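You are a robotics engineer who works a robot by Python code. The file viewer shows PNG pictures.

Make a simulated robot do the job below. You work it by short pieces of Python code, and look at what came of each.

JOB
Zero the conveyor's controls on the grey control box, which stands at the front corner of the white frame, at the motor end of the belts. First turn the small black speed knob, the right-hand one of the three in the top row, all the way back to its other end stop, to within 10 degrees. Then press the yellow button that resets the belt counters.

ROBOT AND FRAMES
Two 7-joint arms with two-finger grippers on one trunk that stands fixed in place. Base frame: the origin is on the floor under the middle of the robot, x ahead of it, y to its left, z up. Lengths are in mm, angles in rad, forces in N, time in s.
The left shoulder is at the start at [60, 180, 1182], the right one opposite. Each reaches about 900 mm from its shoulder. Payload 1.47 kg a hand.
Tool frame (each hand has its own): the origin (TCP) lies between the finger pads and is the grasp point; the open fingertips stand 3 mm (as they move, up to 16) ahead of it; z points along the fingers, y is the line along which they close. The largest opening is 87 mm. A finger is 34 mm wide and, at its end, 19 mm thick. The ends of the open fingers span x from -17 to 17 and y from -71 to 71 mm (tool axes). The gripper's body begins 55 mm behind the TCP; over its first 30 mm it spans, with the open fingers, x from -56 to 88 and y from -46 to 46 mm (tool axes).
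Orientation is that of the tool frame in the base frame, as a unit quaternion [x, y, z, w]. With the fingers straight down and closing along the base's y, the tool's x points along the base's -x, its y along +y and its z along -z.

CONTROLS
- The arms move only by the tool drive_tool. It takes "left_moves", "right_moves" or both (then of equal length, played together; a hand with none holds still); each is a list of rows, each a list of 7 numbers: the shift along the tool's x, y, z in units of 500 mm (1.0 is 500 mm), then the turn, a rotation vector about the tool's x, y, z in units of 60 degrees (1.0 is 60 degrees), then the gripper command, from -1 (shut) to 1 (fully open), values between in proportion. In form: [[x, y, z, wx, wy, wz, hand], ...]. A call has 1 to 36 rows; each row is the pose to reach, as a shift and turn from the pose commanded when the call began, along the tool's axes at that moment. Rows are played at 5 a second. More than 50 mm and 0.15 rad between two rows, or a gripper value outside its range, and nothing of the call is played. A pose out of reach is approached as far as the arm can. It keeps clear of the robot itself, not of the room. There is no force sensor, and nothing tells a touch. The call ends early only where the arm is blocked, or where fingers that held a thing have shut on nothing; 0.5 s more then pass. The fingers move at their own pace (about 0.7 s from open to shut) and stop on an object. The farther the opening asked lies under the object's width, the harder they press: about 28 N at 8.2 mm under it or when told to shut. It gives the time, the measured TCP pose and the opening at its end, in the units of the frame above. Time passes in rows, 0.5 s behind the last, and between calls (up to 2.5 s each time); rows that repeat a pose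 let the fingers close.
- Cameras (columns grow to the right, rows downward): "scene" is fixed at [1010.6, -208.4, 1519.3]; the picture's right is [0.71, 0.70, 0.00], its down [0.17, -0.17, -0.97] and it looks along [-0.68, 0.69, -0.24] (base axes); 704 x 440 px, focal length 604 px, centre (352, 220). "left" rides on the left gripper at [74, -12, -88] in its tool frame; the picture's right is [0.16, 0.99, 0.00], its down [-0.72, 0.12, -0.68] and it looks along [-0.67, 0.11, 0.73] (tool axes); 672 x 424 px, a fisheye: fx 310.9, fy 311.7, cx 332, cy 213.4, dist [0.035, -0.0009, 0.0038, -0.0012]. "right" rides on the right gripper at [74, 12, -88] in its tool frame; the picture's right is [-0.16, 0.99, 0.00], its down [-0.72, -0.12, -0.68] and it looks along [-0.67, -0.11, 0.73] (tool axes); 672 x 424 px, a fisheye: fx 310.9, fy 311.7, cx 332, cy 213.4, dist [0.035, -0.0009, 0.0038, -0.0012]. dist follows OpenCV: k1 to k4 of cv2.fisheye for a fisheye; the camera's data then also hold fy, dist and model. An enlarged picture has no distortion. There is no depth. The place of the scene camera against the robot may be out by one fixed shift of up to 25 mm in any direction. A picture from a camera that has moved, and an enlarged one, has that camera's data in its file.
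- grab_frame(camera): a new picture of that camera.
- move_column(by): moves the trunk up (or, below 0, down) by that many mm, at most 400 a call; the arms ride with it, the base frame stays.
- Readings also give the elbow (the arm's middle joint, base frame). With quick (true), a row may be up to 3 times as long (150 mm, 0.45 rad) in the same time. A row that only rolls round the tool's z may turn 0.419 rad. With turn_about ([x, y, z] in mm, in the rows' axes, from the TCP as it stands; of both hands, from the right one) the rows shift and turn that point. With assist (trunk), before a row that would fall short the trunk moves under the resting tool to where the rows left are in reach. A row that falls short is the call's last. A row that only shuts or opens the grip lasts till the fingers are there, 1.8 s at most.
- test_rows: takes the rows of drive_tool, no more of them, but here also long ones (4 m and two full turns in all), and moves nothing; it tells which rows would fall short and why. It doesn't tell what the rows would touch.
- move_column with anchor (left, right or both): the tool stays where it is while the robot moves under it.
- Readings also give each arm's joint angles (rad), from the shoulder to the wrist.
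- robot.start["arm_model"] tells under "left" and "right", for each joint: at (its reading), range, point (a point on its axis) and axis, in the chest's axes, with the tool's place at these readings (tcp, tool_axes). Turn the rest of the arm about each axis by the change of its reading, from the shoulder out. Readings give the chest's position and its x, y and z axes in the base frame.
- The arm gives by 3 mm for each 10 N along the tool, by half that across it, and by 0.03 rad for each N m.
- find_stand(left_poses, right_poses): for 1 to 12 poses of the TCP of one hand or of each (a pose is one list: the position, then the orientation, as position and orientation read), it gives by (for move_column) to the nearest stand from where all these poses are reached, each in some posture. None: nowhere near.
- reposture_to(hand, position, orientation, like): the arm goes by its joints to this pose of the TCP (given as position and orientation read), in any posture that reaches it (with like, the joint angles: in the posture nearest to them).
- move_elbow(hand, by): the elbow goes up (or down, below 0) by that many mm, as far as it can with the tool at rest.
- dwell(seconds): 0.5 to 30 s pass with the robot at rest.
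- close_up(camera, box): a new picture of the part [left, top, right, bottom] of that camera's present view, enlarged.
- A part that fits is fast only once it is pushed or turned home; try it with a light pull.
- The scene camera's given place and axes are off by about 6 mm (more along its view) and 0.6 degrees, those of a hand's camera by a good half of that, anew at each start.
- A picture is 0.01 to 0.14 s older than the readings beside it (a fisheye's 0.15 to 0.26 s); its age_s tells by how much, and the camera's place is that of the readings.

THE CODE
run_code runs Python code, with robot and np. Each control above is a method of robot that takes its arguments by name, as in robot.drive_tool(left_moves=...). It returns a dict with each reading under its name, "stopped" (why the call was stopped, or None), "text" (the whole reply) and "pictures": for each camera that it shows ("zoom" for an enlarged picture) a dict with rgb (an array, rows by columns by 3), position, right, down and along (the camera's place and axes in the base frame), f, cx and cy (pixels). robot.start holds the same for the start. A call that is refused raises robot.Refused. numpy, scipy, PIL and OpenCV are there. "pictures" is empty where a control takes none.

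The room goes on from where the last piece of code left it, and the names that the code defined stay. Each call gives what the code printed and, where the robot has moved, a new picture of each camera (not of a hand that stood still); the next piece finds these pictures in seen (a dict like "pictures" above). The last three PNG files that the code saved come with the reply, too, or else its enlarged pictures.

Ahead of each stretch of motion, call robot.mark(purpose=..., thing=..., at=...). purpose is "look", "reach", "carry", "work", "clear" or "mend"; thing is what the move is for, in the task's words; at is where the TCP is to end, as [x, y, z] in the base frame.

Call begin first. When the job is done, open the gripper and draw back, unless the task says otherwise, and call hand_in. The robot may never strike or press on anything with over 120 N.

Request:
begin()

```text
The code runs in /workdir/runs/start0.
time: 0.0
left_position: [385.2, 403.4, 1369.3]
left_orientation: [0.0, 1.0, 0.0, 0.0]
left_grip_width: 86.6
left_joint angles: [0.222, -0.093, -0.017, 1.573, -0.342, 1.574, -0.255]
left_elbow: [62.7, 308.8, 1525.1]
right_position: [463.7, 32.8, 1359.8]
right_orientation: [-0.001, 1.0, 0.0, 0.0]
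right_grip_width: 86.9
right_joint angles: [-0.705, 0.422, -0.035, 1.381, -0.258, 1.562, 0.702]
right_elbow: [200.1, -175.9, 1520.9]
trunk travel left (down, up): [-181.0, 49.0]
chest position: [29.9, 0.7, 1182.3]
chest axes: [[1.0, 0.0004, 0.0], [-0.0004, 1.0, 0.0], [0.0, 0.0, 1.0]]
at 0 s; pictures: scene, right, left
```

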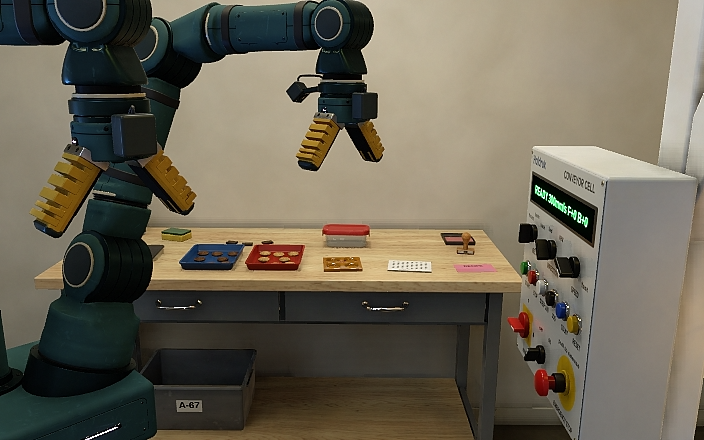

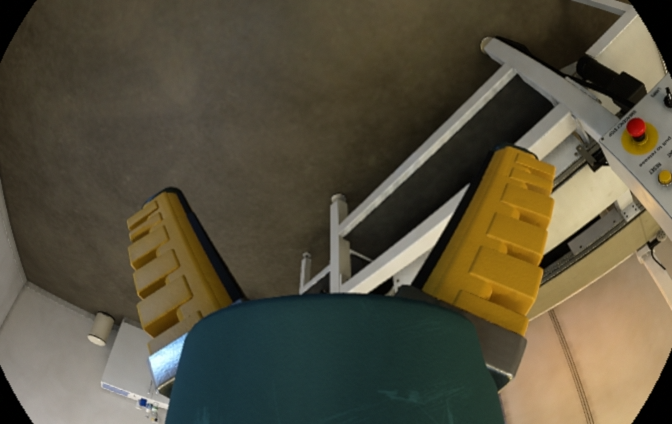

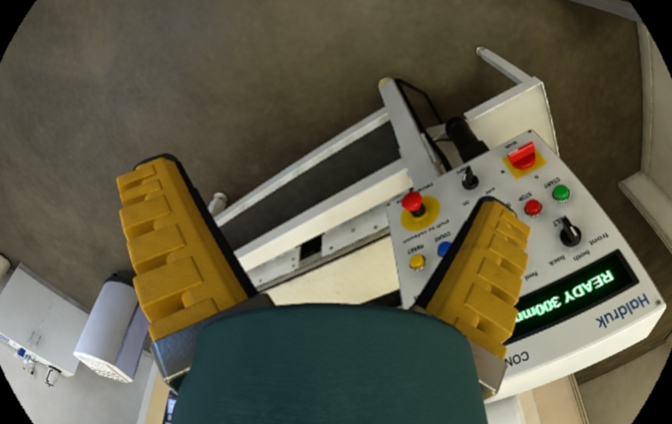

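```python
import json
s=robot.start
for k,v in s.items():
    if k not in ('pictures','text'): print(k,v)
for c,p in s['pictures'].items():
    print(c,{k:v for k,v in p.items() if k!='rgb'})
z1=robot.close_up(camera='scene',box=[480,130,720,440])
z2=robot.close_up(camera='scene',box=[500,210,620,300])
z3=robot.close_up(camera='left',box=[380,120,672,400])
```

```text
stopped None
time 0.0
left_position [385.2, 403.4, 1369.3]
left_orientation [0.0, 1.0, 0.0, 0.0]
left_grip_width 86.6
left_joint angles [0.222, -0.093, -0.017, 1.573, -0.342, 1.574, -0.255]
left_elbow [62.7, 308.8, 1525.1]
right_position [463.7, 32.8, 1359.8]
right_orientation [-0.001, 1.0, 0.0, 0.0]
right_grip_width 86.9
right_joint angles [-0.705, 0.422, -0.035, 1.381, -0.258, 1.562, 0.702]
right_elbow [200.1, -175.9, 1520.9]
trunk travel left (down, up) [-181.0, 49.0]
chest position [29.9, 0.7, 1182.3]
chest axes [[1.0, 0.0004, 0.0], [-0.0004, 1.0, 0.0], [0.0, 0.0, 1.0]]
arm_model {'left': {'at': [0.22201, -0.09215, -0.01693, 1.57272, -0.34121, 1.57481, -0.25464], 'range': [[-2.25147, 2.25147], [-1.46608, 2.05949], [-2.56563, 2.56563], [0.03491, 2.56563], [-2.86234, 2.86234], [-2.00713, 2.00713], [-3.00197, 3.00197]], 'point': [[30.0, 122.9, -155.6], [30.0, 179.7, 0.0], [20.2, 214.9, 102.9], [33.6, 306.5, 343.2], [134.3, 345.8, 379.0], [355.4, 403.4, 379.9], [355.4, 403.4, 309.9]], 'axis': [[0.0, 0.3429, 0.9394], [-0.2201, 0.9163, -0.3345], [0.0898, -0.3224, -0.9423], [-0.2365, 0.9122, -0.3346], [-0.9676, -0.2523, -0.0039], [-0.2523, 0.9676, 0.0], [0.0, 0.0, 1.0]], 'slides': [False, False, False, False, False, False, False], 'tcp': [355.4, 403.4, 187.5], 'tool_axes': [[-1.0, -0.0004, 0.0], [-0.0004, 1.0, 0.0], [0.0, 0.0, -1.0]]}, 'right': {'at': [-0.70441, 0.42289, -0.03456, 1.38021, -0.25761, 1.56155,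 0.70162], 'range': [[-2.25147, 2.25147], [-1.46608, 2.05949], [-2.56563, 2.56563], [0.03491, 2.56563], [-2.86234, 2.86234], [-2.00713, 2.00713], [-3.00197, 3.00197]], 'point': [[30.0, -122.9, -155.6], [30.0, -179.7, 0.0], [64.2, -186.6, 103.5], [170.7, -177.5, 337.8], [259.2, -115.1, 373.1], [433.5, 32.5, 371.1], [433.6, 32.6, 301.1]], 'axis': [[0.0, 0.3429, -0.9394], [-0.6476, 0.7158, 0.2613], [0.3127, -0.0631, 0.9478], [-0.6232, 0.7394, 0.2548], [0.7631, 0.6462, -0.0088], [-0.6463, 0.7631, 0.0001], [0.0002, 0.0003, -1.0]], 'slides': [False, False, False, False, False, False, False], 'tcp': [433.6, 32.6, 178.7], 'tool_axes': [[-1.0, -0.0011, -0.0002], [-0.0011, 1.0, 0.0003], [0.0002, 0.0003, -1.0]]}}
scene {'position': array([1010.6, -208.4, 1519.3]), 'right': array([0.7114, 0.7028, 0.    ]), 'down': array([ 0.1682, -0.1703, -0.9709]), 'along': array([-0.6823,  0.6908, -0.2393]), 'f': 604.4, 'cx': 352.0, 'cy': 220.0, 'age_s': 0.117}
right {'position': array([ 389.4,   44.8, 1449.3]), 'right': array([ 0.1562,  0.9878, -0.0013]), 'down': array([ 0.7236, -0.1135,  0.6809]), 'along': array([ 0.6723, -0.1073, -0.7325]), 'f': 310.9, 'cx': 332.0, 'cy': 213.4, 'fy': 311.7, 'dist': array([ 0.035 , -0.0009,  0.0038, -0.0012]), 'model': 'fisheye', 'age_s': 0.19}
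left {'position': array([ 310.8,  389.8, 1456. ]), 'right': array([-1.578e-01,  9.875e-01,  2.000e-04]), 'down': array([0.7231, 0.1154, 0.681 ]), 'along': array([ 0.6725,  0.1076, -0.7323]), 'f': 310.9, 'cx': 332.0, 'cy': 213.4, 'fy': 311.7, 'dist': array([ 0.035 , -0.0009,  0.0038, -0.0012]), 'model': 'fisheye', 'age_s': 0.239}
Traceback (most recent call last):
  File "code1", line 8, in <module>
    z1=robot.close_up(camera='scene',box=[480,130,720,440])
Refused: 720 is not a number from 0 to 704
at 0 s; pictures: none, as the robot has not moved
```

```python
z1=robot.close_up(camera='scene',box=[480,130,704,440])
z2=robot.close_up(camera='scene',box=[500,210,620,300])
z3=robot.close_up(camera='left',box=[380,120,672,400])
for z in (z1,z2,z3):
    p=z['pictures']['zoom'];print(p['rgb'].shape,{k:v for k,v in p.items() if k!='rgb'})
```

```text
(440, 704, 3) {'position': array([1010.6, -208.4, 1519.3]), 'right': array([0.7114, 0.7028, 0.    ]), 'down': array([ 0.1682, -0.1703, -0.9709]), 'along': array([-0.6823,  0.6908, -0.2393]), 'f': 857.9, 'cx': 204.4, 'cy': 127.7, 'age_s': 0.117}
(440, 704, 3) {'position': array([1010.6, -208.4, 1519.3]), 'right': array([0.7114, 0.7028, 0.    ]), 'down': array([ 0.1682, -0.1703, -0.9709]), 'along': array([-0.6823,  0.6908, -0.2393]), 'f': 2955.1, 'cx': -664.9, 'cy': 48.9, 'age_s': 0.117}
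(672, 672, 3) {'position': array([ 310.8,  389.8, 1456. ]), 'right': array([-1.578e-01,  9.875e-01,  2.000e-04]), 'down': array([0.7231, 0.1154, 0.681 ]), 'along': array([ 0.6725,  0.1076, -0.7323]), 'f': 254.0, 'cx': 127.2, 'cy': 127.2, 'age_s': 0.239}
at 0 s; pictures: 002_zoom.png, 003_zoom.png, 004_zoom.png
```

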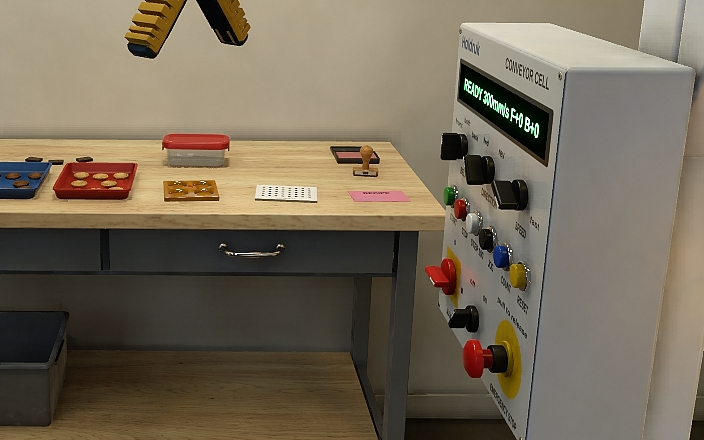

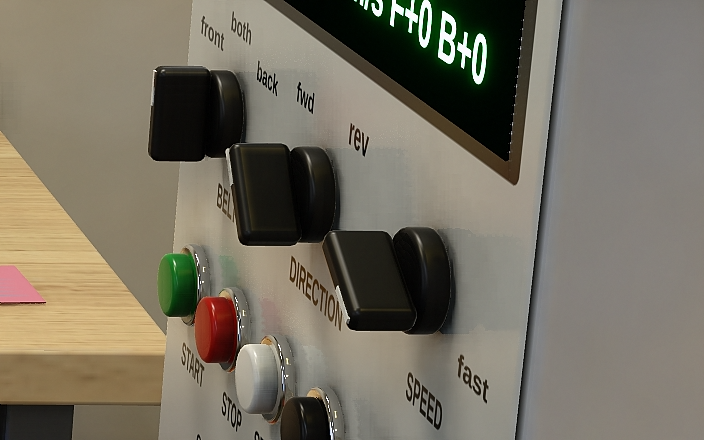

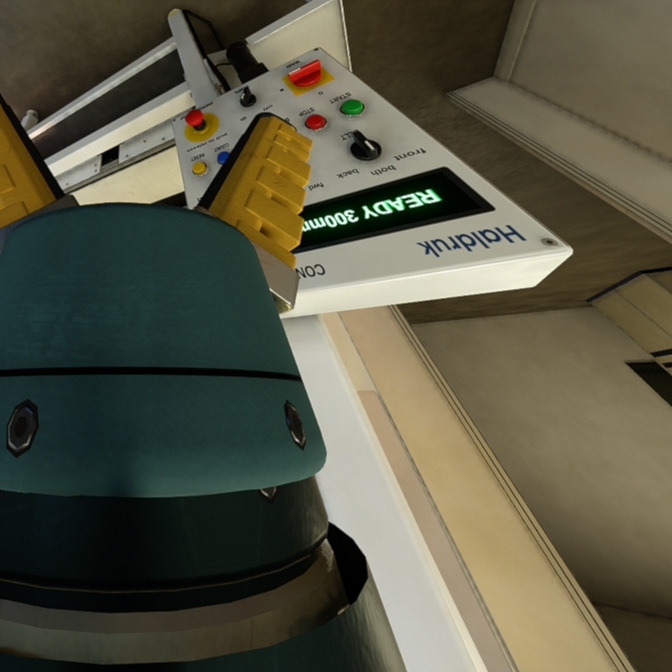

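```python
from PIL import Image
import cv2
Z={}
def zoom(name,cam,box):
    r=robot.close_up(camera=cam,box=box);p=r['pictures']['zoom'];Z[name]=p
    print(name,p['rgb'].shape,p['f'],p['cx'],p['cy'],p['along'])
    return p
Z['s1']=z1['pictures']['zoom'];Z['s2']=z2['pictures']['zoom'];Z['l1']=z3['pictures']['zoom']
zoom('s3','scene',[500,255,620,345])
zoom('l2','left',[385,150,525,290])
zoom('l3','left',[490,130,630,270])
```

```text
s3 (440, 704, 3) 2955.1 -664.9 -171.1 [-0.6823  0.6908 -0.2393]
l2 (672, 672, 3) 1230.9 -211.9 304.8 [ 0.6725  0.1076 -0.7323]
l3 (672, 672, 3) 807.8 -445.5 387.8 [ 0.6725  0.1076 -0.7323]
at 0 s; pictures: 005_zoom.png, 006_zoom.png, 007_zoom.png
```

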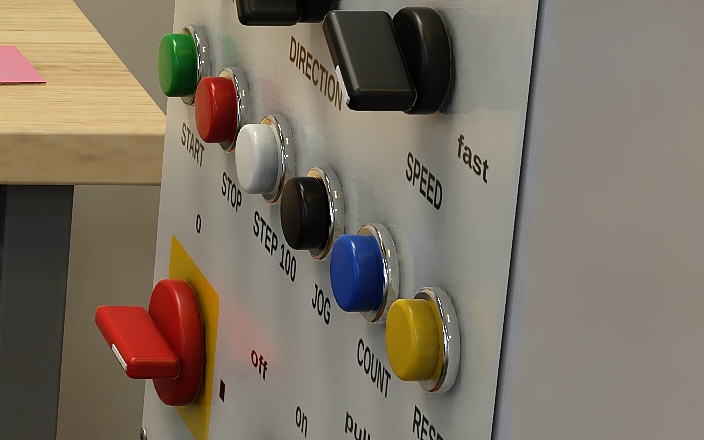

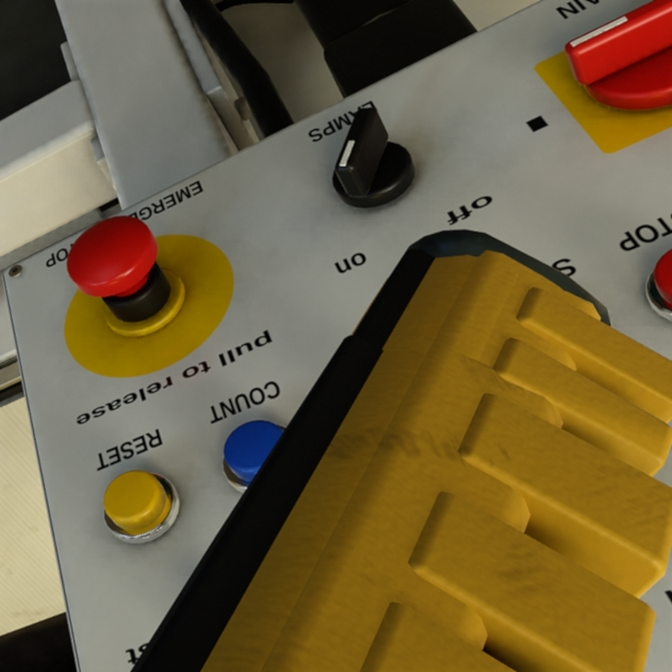

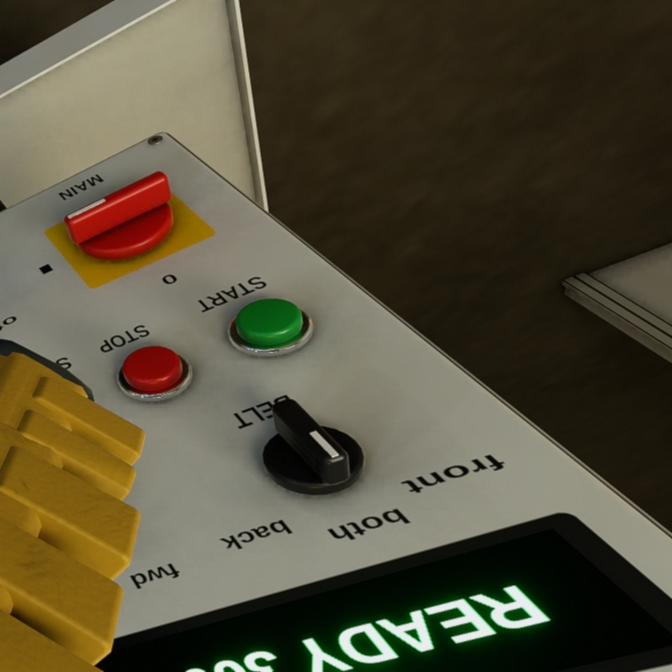

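```python
zoom('s4','scene',[490,300,620,420])
zoom('r1','right',[572,80,672,220])
zoom('s5','scene',[510,135,650,255])
```

```text
s4 (440, 704, 3) 2216.3 -392.3 -293.3 [-0.6823  0.6908 -0.2393]
r1 (672, 672, 3) 308.5 10.3 661.3 [ 0.6723 -0.1073 -0.7325]
s5 (440, 704, 3) 2216.3 -484.0 311.7 [-0.6823  0.6908 -0.2393]
at 0 s; pictures: 008_zoom.png, 009_zoom.png, 010_zoom.png
```

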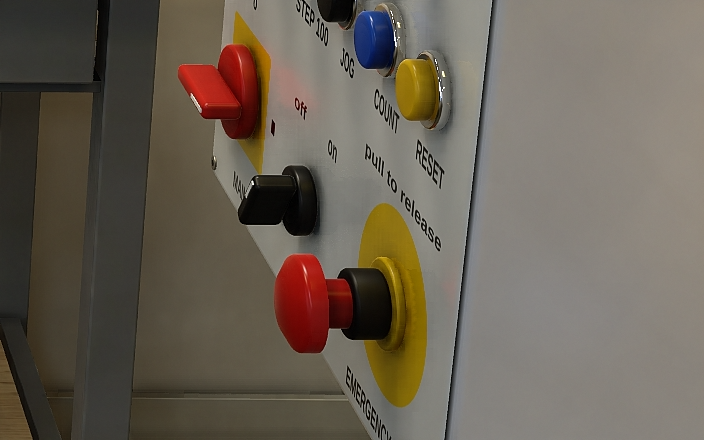

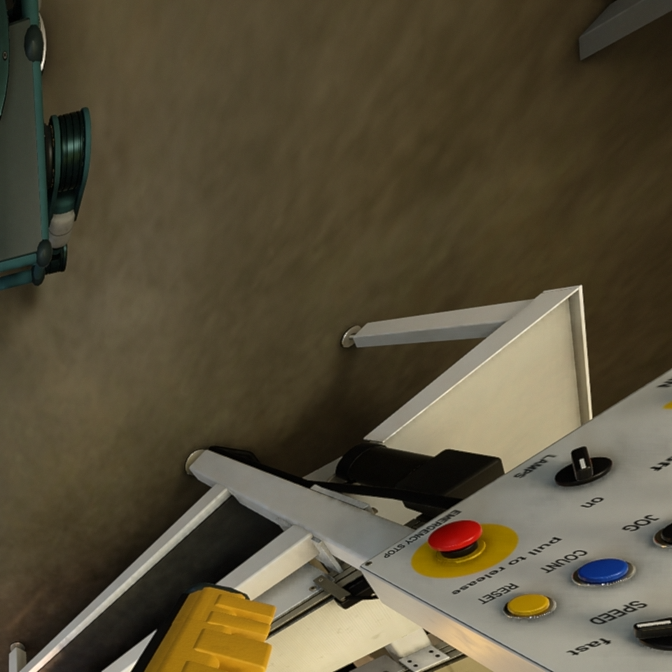

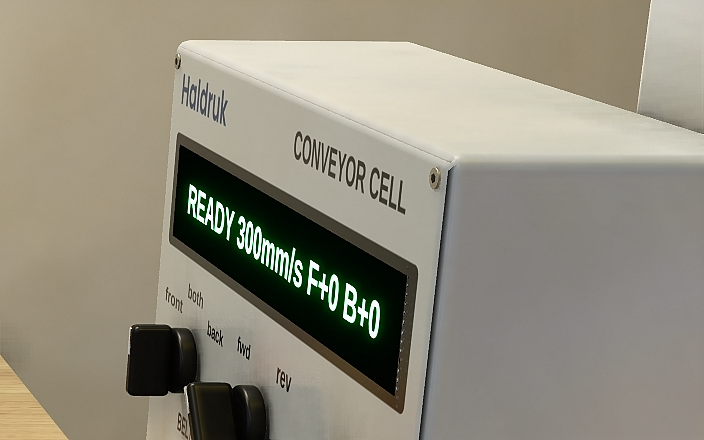

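```python
def ray(p,u,v):
    if p.get('model')=='fisheye':
        K=np.array([[p['f'],0,p['cx']],[0,p['fy'],p['cy']],[0,0,1]])
        x,y=cv2.fisheye.undistortPoints(np.array([[[u,v]]],float),K,np.array(p['dist'],float))[0,0]
    else:
        x=(u-p['cx'])/p['f'];y=(v-p['cy'])/p['f']
    d=x*np.array(p['right'])+y*np.array(p['down'])+np.array(p['along'])
    return np.array(p['position'],float),d/np.linalg.norm(d)
def tri(obs):
    A=np.zeros((3,3));b=np.zeros(3);R=[ray(Z[n],u,v) for n,u,v in obs]
    for o,d in R:
        M=np.eye(3)-np.outer(d,d);A+=M;b+=M@o
    X=np.linalg.solve(A,b)
    return X,[round(float(np.linalg.norm(np.cross(X-o,d))),1) for o,d in R]
def proj(p,X):
    d=np.array(X,float)-p['position'];c=np.array([d@p['right'],d@p['down'],d@p['along']])
    if p.get('model')=='fisheye':
        r=np.hypot(c[0],c[1]);th=np.arctan2(r,c[2]);k=p['dist'];td=th*(1+k[0]*th**2+k[1]*th**4+k[2]*th**6+k[3]*th**8)
        return np.array([p['cx']+p['f']*td*c[0]/r,p['cy']+p['fy']*td*c[1]/r])
    return np.array([p['cx']+p['f']*c[0]/c[2],p['cy']+p['f']*c[1]/c[2]])
pts={
'yellow':[('s3',403,340),('l2',133,496),('r1',528,604)],
'yellowLR':[('l2',133,496),('r1',528,604)],
'blue':[('s3',346,273),('l2',254,447),('r1',604,569)],
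'estop':[('s4',290,303),('l2',111,249),('r1',455,531)],
'green':[('s3',169,65),('l3',268,318)],
'red':[('s3',207,110),('l3',152,366)],
'screwBL':[('s4',213,163),('l3',155,140)],
'screwBR':[('l2',15,271),('r1',368,563)],
'screwTL':[('s5',178,61),('l1',549,241)],
'sq':[('s3',222,390),('l2',537,123)],
'o':[('s3',198,224),('l3',169,279)],
'on':[('s4',332,152),('l2',351,263),('r1',592,502)],
'fwd':[('s2',305,97),('l3',156,575)],
'back':[('s2',267,80),('l3',256,535)],
'both':[('s2',241,29),('l3',370,525)],
'front':[('s2',212,36),('l3',454,475)],
'RESET':[('s4',430,165),('l2',129,449),('r1',500,593)],
'COUNT':[('s4',386,112),('l2',245,402),('r1',565,561)],
'fast':[('s2',473,380),('r1',589,646)],
'SPEED':[('s2',424,402),('r1',620,612)],
}
P={}
for k,o in pts.items():
    X,e=tri(o);P[k]=X;print(k,X.round(1),e)
ks=['screwBL','screwBR','screwTL','sq','o','on','fwd','back','both','front','RESET','COUNT','fast','SPEED']
Q=np.array([P[k] for k in ks]);c=Q.mean(0);U,S,Vt=np.linalg.svd(Q-c);n=Vt[2];print(n,((Q-c)@n).round(1))
```

```text
yellow [ 664.3  583.5 1159.2] [7.4, 2.8, 4.8]
yellowLR [ 663.3  581.5 1156.3] [1.2, 1.2]
blue [ 628.7  618.3 1159.7] [7.8, 3.3, 5.1]
estop [ 624.1  580.9 1054.3] [5.8, 1.8, 6.2]
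green [ 490.1  757.8 1163.5] [6.3, 6.3]
red [ 525.1  723.  1163.5] [5.7, 5.7]
screwBL [475.5 785.7 999.9] [4.4, 4.4]
screwBR [693.6 566.2 990.2] [3.1, 3.1]
screwTL [ 476.1  794.2 1369.2] [9.0, 9.0]
sq [ 538.3  724.4 1059.9] [5.0, 5.0]
o [ 508.3  754.6 1106.7] [5.6, 5.6]
on [ 595.4  667.1 1082.5] [7.4, 2.4, 6.1]
fwd [ 567.   698.6 1260.3] [7.2, 7.2]
back [ 538.9  726.9 1256. ] [7.0, 7.0]
both [ 515.5  751.  1265.9] [7.3, 7.3]
front [ 492.5  774.1 1256. ] [6.8, 6.8]
RESET [ 671.5  592.  1127.7] [7.0, 3.1, 4.8]
COUNT [ 636.5  626.9 1127.9] [7.1, 2.8, 5.1]
fast [ 678.6  591.3 1216.8] [6.7, 6.7]
SPEED [ 654.2  616.2 1197.3] [6.3, 6.3]
[ 0.70368749  0.71024468 -0.01940107] [ 1.1 -1.1  0.4  0.6  0.  -0.3 -1.4 -1.  -0.6 -0.2 -1.  -0.9  1.7  2.6]
at 0 s; pictures: none, as the robot has not moved
```

```python
from scipy.optimize import least_squares
from scipy.spatial.transform import Rotation as Rot
names=[k for k in pts if k!='yellowLR']
def adj(p,dp,dr):
    q=dict(p);R=Rot.from_rotvec(dr).as_matrix()
    q['position']=np.array(p['position'])+dp
    for a in('right','down','along'):q[a]=R@np.array(p[a])
    return q
ci={'s':0,'l':1,'r':2}
def res(x):
    cam=x[:18].reshape(3,6);ang,d=x[18:20];X=x[20:].reshape(-1,3);r=[]
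    nn=np.array([np.cos(ang),np.sin(ang),0])
    for k,Xk in zip(names,X):
        for nme,u,v in pts[k]:
            c=cam[ci[nme[0]]]
            r+=list((proj(adj(Z[nme],c[:3],c[3:]),Xk)-[u,v])/1.5)
        if k in ks:r.append((Xk@nn-d)/(1.5 if 'screw' in k else 0.3))
    r+=list(cam[0,:3]/15)+list(cam[0,3:]/0.007)+list(cam[1,:3]/2.5)+list(cam[1,3:]/0.004)+list(cam[2,:3]/2.5)+list(cam[2,3:]/0.004)
    return np.array(r)
x0=np.r_[np.zeros(18),np.pi/4,895,np.array([P[k] for k in names]).ravel()]
sol=least_squares(res,x0,x_scale='jac');x=sol.x
print(sol.cost,x[:18].reshape(3,6).round(4),np.degrees(x[18]),x[19])
cam0=x[:18].reshape(3,6)
N=np.array([np.cos(x[18]),np.sin(x[18]),0]);Rt=np.array([N[1],-N[0],0]);Up=np.array([0,0,1.]);D=x[19]
for k,Xk in zip(names,x[20:].reshape(-1,3)):print(k,Xk.round(1),'panel r,u,out',round(Xk@Rt,1),round(Xk[2],1),round(D-Xk@N,1))
zoom('s6','scene',[545,245,595,290])
zoom('r2','right',[640,150,672,230])
```

```text
9.883039436751675 [[-2.69210e+00  7.32920e+00 -1.47582e+01  1.50000e-03 -7.90000e-03
   4.10000e-03]
 [-1.83650e+00 -1.17500e-01  7.51100e-01  3.00000e-04  1.80000e-03
  -3.00000e-04]
 [ 1.91130e+00 -8.61000e-02 -3.41200e-01 -1.00000e-04 -1.60000e-03
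  -3.00000e-03]] 44.70940727615482 896.4874218131719
yellow [ 667.2  584.3 1153. ] panel r,u,out 54.1 1153.0 11.3
blue [ 631.8  619.5 1153.1] panel r,u,out 4.2 1153.1 11.6
estop [ 628.   582.6 1047.3] panel r,u,out 27.7 1047.3 40.3
green [ 489.9  763.5 1152. ] panel r,u,out -197.9 1152.0 11.2
red [ 525.5  727.6 1152.4] panel r,u,out -147.4 1152.4 11.1
screwBL [475.1 793.6 985.5] panel r,u,out -229.7 985.5 0.5
screwBR [698.6 569.  985.7] panel r,u,out 87.1 985.7 -0.3
screwTL [ 474.6  794.7 1361.1] panel r,u,out -230.9 1361.1 0.1
sq [ 539.2  729.6 1047.7] panel r,u,out -139.2 1047.7 0.0
o [ 508.5  760.5 1094.7] panel r,u,out -182.8 1094.7 0.0
on [ 598.6  669.6 1075.3] panel r,u,out -54.7 1075.3 0.0
fwd [ 567.4  701.1 1251.2] panel r,u,out -99.1 1251.2 0.0
back [ 538.9  729.9 1246.6] panel r,u,out -139.7 1246.6 0.0
both [ 514.9  754.2 1256.6] panel r,u,out -173.7 1256.6 -0.0
front [ 491.5  777.9 1246.3] panel r,u,out -207.1 1246.3 -0.1
RESET [ 674.8  592.6 1121.4] panel r,u,out 53.6 1121.4 -0.0
COUNT [ 639.6  628.2 1121.3] panel r,u,out 3.5 1121.3 -0.0
fast [ 681.2  586.1 1211.9] panel r,u,out 62.7 1211.9 0.0
SPEED [ 656.9  610.8 1192.2] panel r,u,out 28.1 1192.2 -0.1
s6 (440, 704, 3) 5910.1 -1779.6 -244.4 [-0.6823  0.6908 -0.2393]
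r2 (672, 672, 3) 1610.4 -2248.9 534.4 [ 0.6723 -0.1073 -0.7325]
at 0 s; pictures: 011_zoom.png, 012_zoom.png
```

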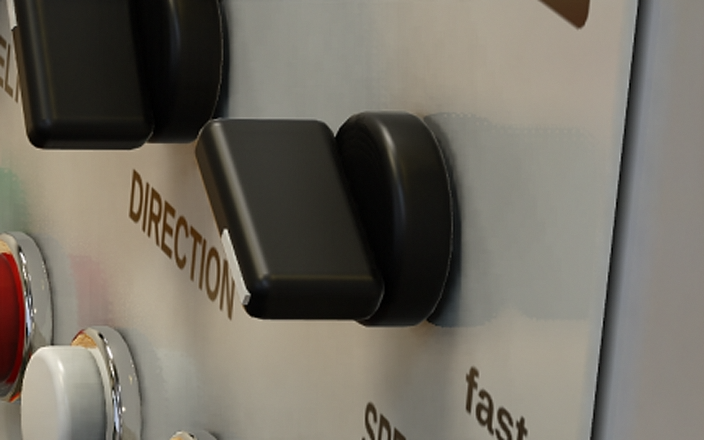

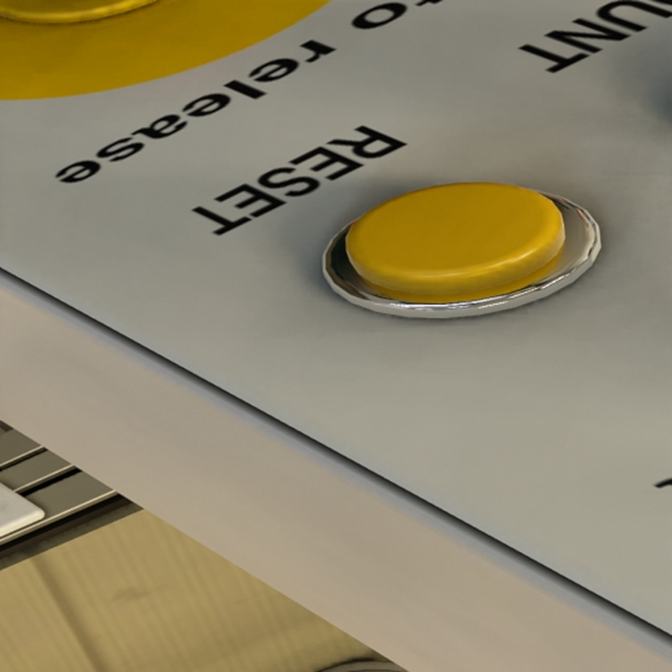

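```python
def W(r,u,out): return Rt*r+Up*u+N*(D-out)
def toP(X): return np.array([X@Rt,X[2],D-X@N])
ps=adj(Z['s6'],cam0[0,:3],cam0[0,3:])
def onplane(p,u,v,n,d):
    o,dd=ray(p,u,v);return o+dd*(d-o@n)/(dd@n)
for nm,uv in {'front centre':(222,218),'disc c':(410,219),'disc top back':(420,113),'disc top front':(368,111),'disc bot':(400,326)}.items():
    print(nm,toP(onplane(ps,*uv,Rt,28.1)).round(1))
for out in (28,30,32):
    a=toP(onplane(ps,226,230,N,D-out));b=toP(onplane(ps,246,300,N,D-out));print(out,a.round(1),b.round(1),np.degrees(np.arctan2(b[0]-a[0],b[1]-a[1])))
am=s['arm_model']['left']
def fk(q,chest=np.array([29.9,0.7,1182.3])):
    T=np.eye(4);Ts=[]
    for i in range(7):
        a=np.array(am['axis'][i]);a=a/np.linalg.norm(a);p=np.array(am['point'][i])
        R=Rot.from_rotvec(a*(q[i]-am['at'][i])).as_matrix();M=np.eye(4);M[:3,:3]=R;M[:3,3]=p-R@p
        T=T@M;Ts.append(T[:3,:3]@p+T[:3,3]+chest)
    return T[:3,:3]@np.array(am['tcp'])+T[:3,3]+chest,T[:3,:3]@np.array(am['tool_axes']).T,Ts
def Rtool(phi):
    # phi: direction of tool x (camera side), clockwise from up as seen from the front
    xx=np.cos(np.radians(phi))*Up+np.sin(np.radians(phi))*Rt
    return np.c_[xx,np.cross(N,xx),N]
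lo,hi=np.array(am['range']).T
def ik(p,R,q0,w=0.02):
    def f(q):
        pp,RR,_=fk(q);return np.r_[(pp-p)/100,Rot.from_matrix(R.T@RR).as_rotvec(),w*(q-q0)*np.array([1,1,1,1,.3,.3,.01])]
    r=least_squares(f,np.clip(q0,lo+1e-3,hi-1e-3),bounds=(lo,hi));return r.x,np.abs(r.fun[:6]).max()
q0=np.array(s['left_joint angles'])
for phi in (180,120,60,0,-60,-120):
    q,e=ik(W(28,1231,120),Rtool(phi),q0);print(phi,q.round(2),round(e,4),fk(q)[2][3].round())
```

```text
front centre [  28.1 1229.9   29.2]
disc c [  28.1 1230.     1.6]
disc top back [  28.1 1246.2    1.8]
disc top front [  28.1 1246.5    9.4]
disc bot [  28.1 1213.4    1.5]
28 [  27.  1227.7   28. ] [  37.8 1220.7   28. ] 122.97918863005725
30 [  32.6 1229.6   30. ] [  43.4 1222.6   30. ] 122.97918863005758
32 [  38.2 1231.5   32. ] [  48.9 1224.5   32. ] 122.97918863005725
180 [ 0.34  0.34 -0.13  2.03  0.33 -1.06 -0.45] 0.0002 [ 204.  347. 1474.]
120 [ 0.34  0.34 -0.13  2.03  0.33 -1.06  0.6 ] 0.0002 [ 204.  347. 1474.]
60 [ 0.34  0.34 -0.13  2.03  0.33 -1.06  1.64] 0.0002 [ 204.  347. 1474.]
0 [ 0.35  0.33 -0.11  2.03 -2.81  1.06 -0.45] 0.0002 [ 204.  348. 1474.]
-60 [ 0.35  0.33 -0.11  2.03 -2.81  1.06  0.59] 0.0002 [ 204.  348. 1474.]
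-120 [ 0.35  0.33 -0.11  2.03 -2.81  1.06  1.64] 0.0002 [ 204.  348. 1474.]
at 0 s; pictures: none, as the robot has not moved
```

```python
cmd_p=np.array(s['left_position']);cmd_R=Rot.from_quat(s['left_orientation']).as_matrix()
def g(w):return float(np.clip(w/87*2-1,-1,1))
def rows_for(poses):
    out=[]
    for p,R,w in poses:
        out.append([float(v) for v in np.r_[cmd_R.T@(p-cmd_p)/500,Rot.from_matrix(cmd_R.T@R).as_rotvec()/(np.pi/3),g(w)]])
    return out
def steps(poses):
    ps=[(cmd_p,cmd_R,0)]+list(poses)
    return max(np.linalg.norm(b[0]-a[0]) for a,b in zip(ps,ps[1:])),max(Rot.from_matrix(a[1].T@b[1]).magnitude() for a,b in zip(ps,ps[1:]))
def phi_of(R):return np.degrees(np.arctan2(R[:,0]@Rt,R[:,0]@Up))%360
def report(r):
    R=Rot.from_quat(r['left_orientation']).as_matrix()
    print('stopped',r['stopped'],'t',r['time'],'panel',toP(np.array(r['left_position'])).round(1),'phi',round(phi_of(R),1),'z.r,z.u',round(R[:,2]@Rt,4),round(R[2,2],4),'grip',r['left_grip_width'],'q',r['left_joint angles'],'elbow',r['left_elbow'],'chest',r['chest position'])
def go(poses,**kw):
    global cmd_p,cmd_R,last
    r=robot.drive_tool(left_moves=rows_for(poses),**kw);last=r
    if r['stopped'] is None:cmd_p,cmd_R=poses[-1][0].copy(),poses[-1][1].copy()
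    else:
        print(r['text']);cmd_p=np.array(r['left_position']);cmd_R=Rot.from_quat(r['left_orientation']).as_matrix()
    report(r);return r
pre=W(28,1230,95);Rpre=Rtool(300)
q1,e=ik(pre,Rpre,np.array([0.34,0.34,-0.13,2.03,0.33,-1.06,-2.55]));print(q1.round(2),e)
def ease(t):return 0.5*t+0.5*(3*t*t-2*t**3)
n=28;path=[]
for i in range(1,n+1):
    t=ease(i/n);p,R,_=fk(q0+(q1-q0)*t)
    pl=cmd_p+(pre-cmd_p)*t
    path.append((pl,R,87+(42-87)*t))
    if i%4==0:print(toP(p).round(),toP(pl).round(),Rot.from_matrix(cmd_R.T@R).as_rotvec().round(2))
path[-1]=(pre,Rpre,42)
print(steps(path))
print(robot.test_rows(left_moves=rows_for(path))['text'])
# slerp alternative
rv=Rot.from_matrix(cmd_R.T@Rpre).as_rotvec();print(rv,np.linalg.norm(rv))
n=24;path2=[];q=q0.copy()
for i in range(1,n+1):
    t=ease(i/n);path2.append((cmd_p+(pre-cmd_p)*t,cmd_R@Rot.from_rotvec(rv*t).as_matrix(),87+(42-87)*t))
    q,e=ik(path2[-1][0],path2[-1][1],q)
    if i%2==0:print(q.round(2),round(e,4))
print(steps(path2));print(robot.test_rows(left_moves=rows_for(path2))['text'])
```

```text
[ 0.35  0.38 -0.14  1.95  0.32 -1.01 -2.54] 1.3612369295969984e-05
[  21. 1342.  301.] [ -11. 1355.  315.] [-0.   -0.18  0.22]
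[  69. 1310.  250.] [  -5. 1336.  280.] [-0.08 -0.44  0.49]
[ 106. 1283.  195.] [   2. 1312.  239.] [-0.3  -0.68  0.73]
[ 116. 1264.  143.] [  10. 1287.  195.] [-0.67 -0.81  0.89]
[  95. 1249.  108.] [  17. 1264.  154.] [-1.09 -0.73  0.98]
[  59. 1237.   94.] [  24. 1244.  119.] [-1.44 -0.49  1.01]
[  28. 1230.   95.] [  28. 1230.   95.] [-1.65 -0.22  1.02]
(np.float64(12.678382929961312), 0.10438692404549321)
every row is in reach
[-1.65196431 -0.22174848  1.01802197] 1.9530814611293965
[ 0.21 -0.08 -0.01  1.6  -0.42  1.52 -0.27] 0.0
[ 0.2  -0.07  0.01  1.63 -0.53  1.44 -0.29] 0.0
[ 0.19 -0.05  0.02  1.67 -0.67  1.34 -0.3 ] 0.0
[ 0.19 -0.03  0.02  1.73 -0.83  1.23 -0.29] 0.0
[ 0.19 -0.    0.02  1.8  -1.03  1.1  -0.24] 0.0
[ 0.2   0.03  0.01  1.87 -1.28  0.99 -0.15] 0.0
[ 0.21  0.07 -0.    1.93 -1.57  0.9  -0.01] 0.0
[ 0.24  0.13 -0.03  1.97 -1.89  0.86  0.16] 0.0
[ 0.27  0.2  -0.06  1.99 -2.21  0.87  0.33] 0.0
[ 0.3   0.27 -0.09  1.99 -2.47  0.91  0.46] 0.0
[ 0.34  0.33 -0.11  1.97 -2.68  0.97  0.55] 0.0
[ 0.36  0.38 -0.13  1.95 -2.82  1.01  0.6 ] 0.0
(np.float64(14.785990821313648), 0.10158171083275734)
every row is in reach
at 0 s; pictures: scene
```

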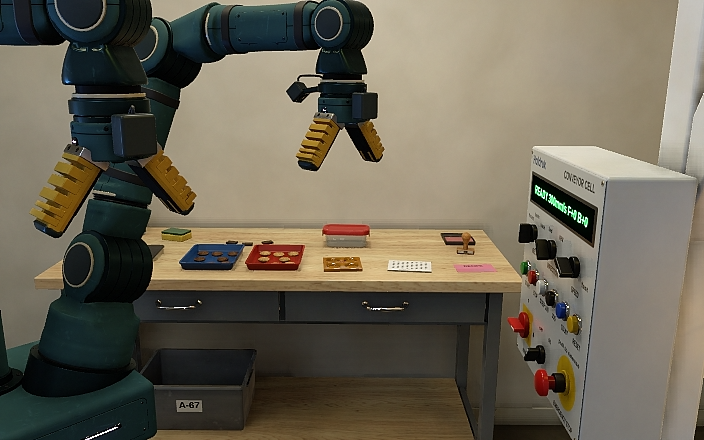

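```python
body=np.array([[sx*17,sy*71,3] for sx in(-1,1) for sy in(-1,1)]+[[88,46,-55],[88,-46,-55],[-56,46,-55],[-56,-46,-55],[110,-12,-80]])
mn=min(toP(fk(q0+(q1-q0)*t)[0]+fk(q0+(q1-q0)*t)[1]@b)[2] for t in np.linspace(0,1,40) for b in body)
print('min clearance from panel plane',mn)
assert mn>60
robot.mark(purpose='reach',thing='speed knob',at=pre.tolist())
r=robot.reposture_to(hand='left',position=pre.tolist(),orientation=Rot.from_matrix(Rpre).as_quat().tolist(),like=q1.tolist())
report(r);print(r['text']);cmd_p,cmd_R=pre.copy(),Rpre.copy();last=r
```

```text
min clearance from panel plane 77.69347719067684
stopped None t 4.2 panel [  28.1 1230.5   95.5] phi 300.0 z.r,z.u 0.0056 0.0018 grip 86.6 q [0.311, 0.379, -0.192, 1.946, 0.316, -1.005, -2.517] elbow [219.8, 345.0, 1463.4] chest [29.7, 0.7, 1182.2]
time: 4.2
left_position: [589.0, 543.5, 1230.5]
left_orientation: [0.433, 0.558, 0.701, 0.096]
left_grip_width: 86.6
left_joint angles: [0.311, 0.379, -0.192, 1.946, 0.316, -1.005, -2.517]
left_elbow: [219.8, 345.0, 1463.4]
right_position: [463.5, 32.8, 1359.9]
right_orientation: [-0.001, 1.0, 0.0, 0.0]
right_grip_width: 86.9
right_joint angles: [-0.705, 0.422, -0.035, 1.379, -0.258, 1.562, 0.702]
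right_elbow: [201.0, -176.6, 1517.8]
trunk travel left (down, up): [-181.0, 49.0]
chest position: [29.7, 0.7, 1182.2]
chest axes: [[1.0, 0.0, 0.0001], [0.0, 1.0, 0.0], [-0.0001, 0.0, 1.0]]
at 4 s; pictures: scene, left
```

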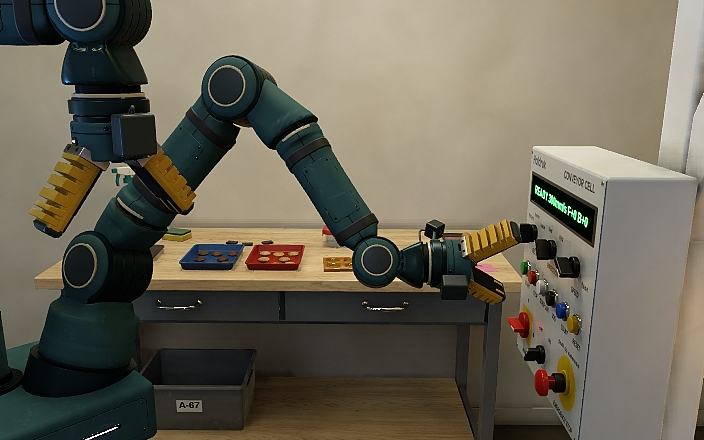

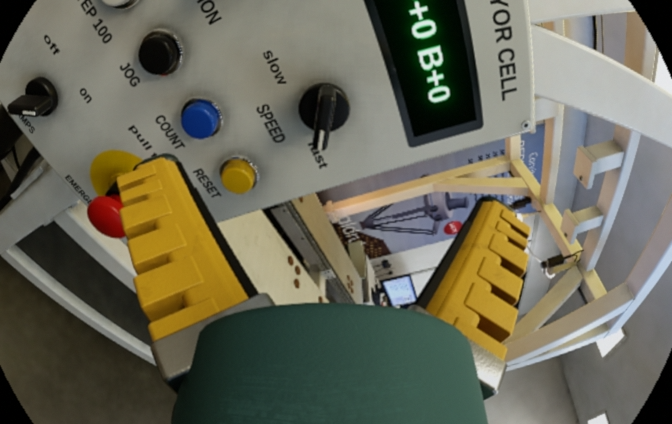

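```python
Z['lA']=seen['left']
print({k:v for k,v in seen['left'].items() if k!='rgb'})
zoom('l4','left',[240,40,380,180])
zoom('l5','left',[140,80,290,230])
zoom('l6','left',[30,0,560,300])
```

```text
{'position': array([ 477.8,  532.4, 1257.4]), 'right': array([ 0.2508, -0.2562,  0.9335]), 'down': array([-0.0052, -0.9647, -0.2633]), 'along': array([ 0.968 ,  0.0612, -0.2433]), 'f': 310.9, 'cx': 332.0, 'cy': 213.4, 'fy': 311.7, 'dist': array([ 0.035 , -0.0009,  0.0038, -0.0012]), 'model': 'fisheye', 'age_s': 0.239}
l4 (672, 672, 3) 1280.1 441.3 809.7 [ 0.968   0.0612 -0.2433]
l5 (672, 672, 3) 1101.1 821.4 587.2 [ 0.968   0.0612 -0.2433]
l6 (672, 672, 3) 209.3 448.7 448.7 [ 0.968   0.0612 -0.2433]
at 4 s; pictures: 018_zoom.png, 019_zoom.png, 020_zoom.png
```

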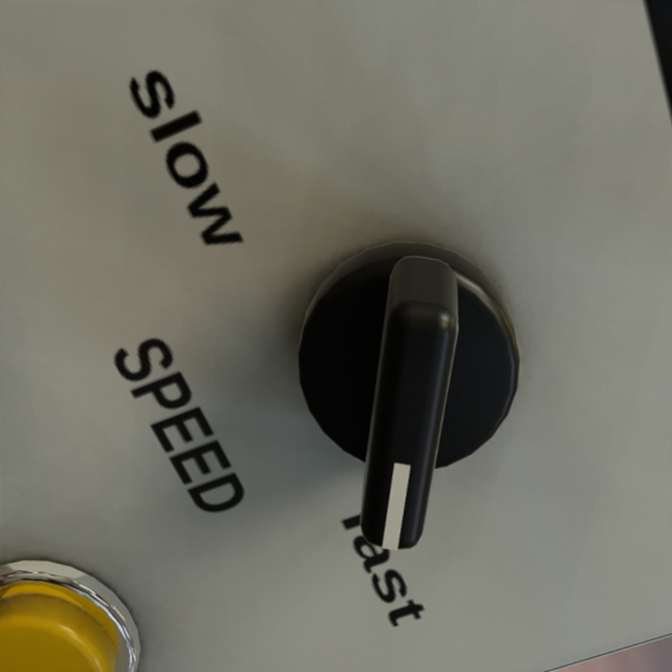

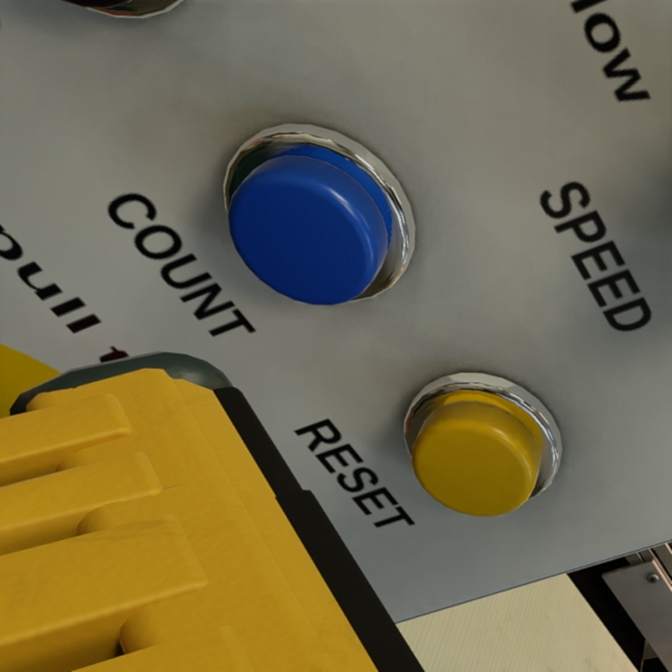

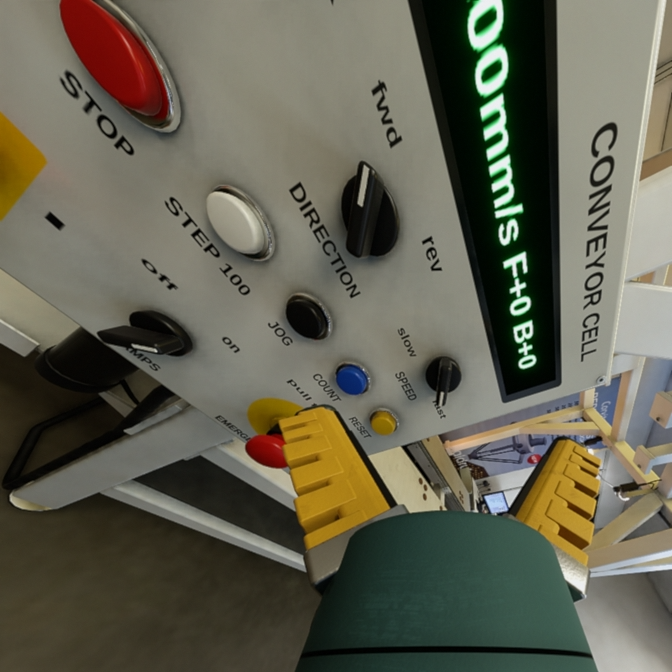

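```python
pts['yellow'].append(('l5',472,465));pts['blue'].append(('l5',303,236))
pts['RESET'].append(('l5',353,477));pts['COUNT'].append(('l5',180,269));pts['SPEED'].append(('l4',180,428))
pts['sq'].append(('l6',55,221));pts['on'].append(('l6',231,345));pts['fwd'].append(('l6',387,116))
pts['rev']=[('s2',359,138),('l6',432,254)];pts['screwTR']=[('s5',434,178),('l6',602,381)]
pts['JOG']=[('s3',321,304),('l6',280,334)];pts['off']=[('s3',259,362),('l2',470,210),('l6',160,274)]
pts['mark_in']=[('s6',226,230),('l4',402,464)];pts['mark_out']=[('s6',244,301),('l4',391,548)]
ks+=['rev','screwTR','JOG','off'];names=[k for k in pts if k!='yellowLR']
def adjc(p,c):
    B=np.c_[p['right'],p['down'],p['along']];return adj(p,B@c[:3],B@c[3:])
def res(x):
    cam=x[:18].reshape(3,6);ang,d=x[18:20];X=x[20:].reshape(-1,3);r=[]
    nn=np.array([np.cos(ang),np.sin(ang),0]);A={n:adjc(Z[n],cam[ci[n[0]]]) for n in {o[0] for k in names for o in pts[k]}}
    for k,Xk in zip(names,X):
        for nme,u,v in pts[k]:
            sg=max(1.0,0.4*Z[nme]['f']/((Xk-Z[nme]['position'])@Z[nme]['along']))
            r+=list((proj(A[nme],Xk)-[u,v])/sg)
        if k in ks:r.append((Xk@nn-d)/(1.5 if 'screw' in k else 0.3))
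    r+=list(cam[0,:3]/15)+list(cam[0,3:]/0.007)+list(cam[1,:3]/2.5)+list(cam[1,3:]/0.005)+list(cam[2,:3]/2.5)+list(cam[2,3:]/0.005)
    return np.array(r)
def bundle():
    global cam0,N,Rt,D,PP
    x0=np.r_[np.zeros(18),np.pi/4,895,np.array([tri(pts[k])[0] for k in names]).ravel()]
    sol=least_squares(res,x0,x_scale='jac');x=sol.x
    np.set_printoptions(suppress=True)
    print(sol.cost,x[:18].reshape(3,6).round(4),np.degrees(x[18]),x[19])
    cam0=x[:18].reshape(3,6);N=np.array([np.cos(x[18]),np.sin(x[18]),0]);Rt=np.array([N[1],-N[0],0]);D=x[19]
    sd=np.sqrt(np.diag(np.linalg.inv(sol.jac.T@sol.jac)))
    PP=dict(zip(names,x[20:].reshape(-1,3)))
    for (k,Xk),e in zip(PP.items(),sd[20:].reshape(-1,3)):print(k,Xk.round(1),toP(Xk).round(1),e.round(1))
bundle()
pl=adjc(Z['l4'],cam0[1]);ps=adjc(Z['s6'],cam0[0])
def circ(p,uvs,out):
    Q=np.array([toP(onplane(p,u,v,N,D-out))[:2] for u,v in uvs])
    r=least_squares(lambda c:np.hypot(*(Q-c[:2]).T)-c[2],np.r_[Q.mean(0),15]);return r.x.round(1),r.fun.round(1)
print('base rim',circ(pl,[(303,325),(325,281),(364,251),(410,241),(456,254),(495,288),(516,330)],1))
print('top rim',circ(pl,[(299,372),(308,407),(330,437),(360,459),(445,467),(480,449),(508,415),(518,378)],8.5))
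print('slow',toP(onplane(pl,187,163,N,D)))
print('front centre scene',toP(onplane(ps,222,218,N,D-29.3)))
```

```text
24.22078307328738 [[ 5.2149 16.6075  3.5087 -0.0025 -0.0047 -0.0083]
 [ 1.1855 -0.6169 -2.0591  0.0053  0.0012 -0.0013]
 [-0.0995  0.2669  1.9025  0.0004 -0.0032  0.0025]] 44.820656741608154 899.2606530232152
yellow [ 668.5  587.4 1149.2] [  54.6 1149.2   11.1] [2.  0.8 1.5]
blue [ 632.6  623.  1149.4] [   4.  1149.4   11.4] [2.  0.9 1.6]
estop [ 628.8  585.5 1042.7] [  27.9 1042.7   40.6] [2.  0.9 1.9]
green [ 489.3  767.3 1148.8] [-199.4 1148.8   11.3] [1.9 1.7 2. ]
red [ 525.2  731.4 1149.1] [-148.6 1149.1   11.2] [1.9 1.4 1.9]
screwBL [474.  797.8 980.9] [-231.8  980.9    0.7] [2.  2.  2.8]
screwBR [699.9 571.9 980.3] [ 87.7 980.3  -0.3] [2.5 1.1 2.4]
screwTL [ 474.2  798.1 1359.9] [-231.9 1359.9    0.3] [2.  2.2 1.6]
sq [ 538.9  733.4 1043.4] [-140.4 1043.4    0. ] [1.9 1.4 2.2]
o [ 507.9  764.5 1091. ] [-184.3 1091.     0.1] [1.9 1.6 2.2]
on [ 599.   673.  1071.1] [ -55.1 1071.1   -0. ] [1.9 1.1 1.9]
fwd [ 567.7  704.3 1248.9] [ -99.4 1248.9    0.1] [1.9 1.3 1.5]
back [ 538.8  733.5 1244.3] [-140.5 1244.3    0. ] [1.9 1.4 1.6]
both [ 514.7  757.9 1254.3] [-174.8 1254.3   -0. ] [1.9 1.6 1.6]
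front [ 491.   781.8 1244.1] [-208.4 1244.1   -0.1] [1.9 1.8 1.7]
RESET [ 676.   595.5 1117.4] [  54.1 1117.4   -0. ] [2.  0.8 1.6]
COUNT [ 640.5  631.3 1117.5] [   3.7 1117.5   -0. ] [2.  0.9 1.7]
fast [ 682.7  588.7 1208.7] [  63.7 1208.7    0. ] [2.  1.  1.5]
SPEED [ 658.3  613.3 1189.1] [  29.  1189.1   -0. ] [2.  0.9 1.5]
rev [ 605.4  666.6 1249.7] [ -46.1 1249.7   -0.1] [1.9 1.2 1.5]
screwTR [ 699.2  569.9 1361.2] [  88.6 1361.2    1.6] [2.1 1.2 1.3]
JOG [ 604.8  667.1 1117.3] [ -46.9 1117.3    0. ] [2.  1.1 1.8]
off [ 565.3  707.  1071.6] [-103.  1071.6   -0. ] [1.9 1.2 2. ]
mark_in [ 639.5  589.6 1225.9] [  32.6 1225.9   30.1] [2.  0.9 1.4]
mark_out [ 647.2  581.3 1219.2] [  43.8 1219.2   30.4] [2.  0.9 1.4]
base rim (array([  30.5, 1226.8,   16. ]), array([ 0. , -0.1,  0. ,  0.2, -0. , -0.2,  0.1]))
top rim (array([  30. , 1227.2,   15.8]), array([ 0.1,  0.1, -0.1, -0.1,  0.1,  0.1,  0.1, -0.1]))
slow [  -4.31263949 1208.49071505    0.        ]
front centre scene [  28.63103142 1226.95512339   29.3       ]
at 4 s; pictures: none, as the robot has not moved
```

```python
kr,ku=29.8,1227.1
gp=W(kr,ku,30);Rg=Rtool(300.5)
def line(p1,R1,w0,w1,n,p0=None,R0=None,wf=1.0):
    p0=cmd_p if p0 is None else p0;R0=cmd_R if R0 is None else R0
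    rv=Rot.from_matrix(R0.T@R1).as_rotvec()
    return [(p0+(p1-p0)*ease(i/n),R0@Rot.from_rotvec(rv*ease(i/n)).as_matrix(),w0+(w1-w0)*min(1,i/n/wf)) for i in range(1,n+1)]
robot.mark(purpose='reach',thing='speed knob',at=gp.tolist())
r=go(line(gp,Rg,30,30,8))
```

```text
stopped None t 6.2 panel [  28.8 1227.6   29.7] phi 300.4 z.r,z.u 0.003 0.0001 grip 31.9 q [0.349, 0.511, -0.213, 1.684, 0.304, -0.866, -2.506] elbow [255.5, 359.1, 1435.0] chest [29.9, 0.7, 1182.2]
at 6 s; pictures: scene, left
```

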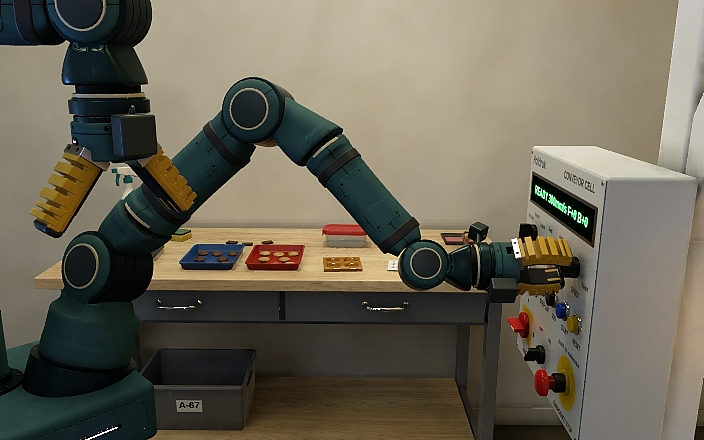

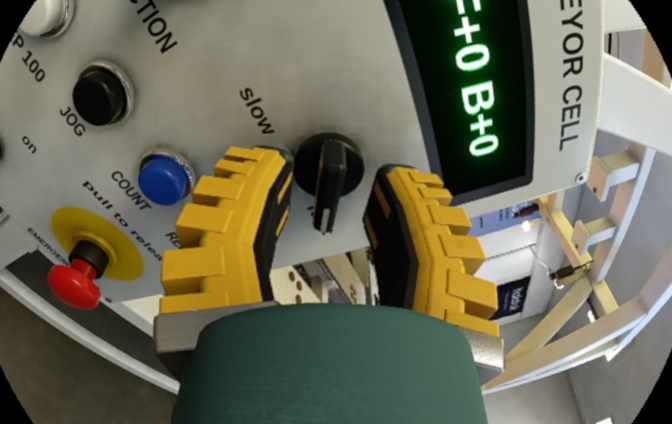

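```python
Z['lB']=seen['left']
zoom('l7','left',[230,80,430,280])
zoom('s7','scene',[520,225,610,305])
zoom('l8','left',[50,50,290,250])
```

```text
l7 (672, 672, 3) 954.4 343.1 452.9 [ 0.9668  0.0633 -0.2479]
s7 (440, 704, 3) 3324.4 -819.5 -27.5 [-0.6823  0.6908 -0.2393]
l8 (672, 672, 3) 541.2 745.6 508.5 [ 0.9668  0.0633 -0.2479]
at 6 s; pictures: 023_zoom.png, 024_zoom.png, 025_zoom.png
```

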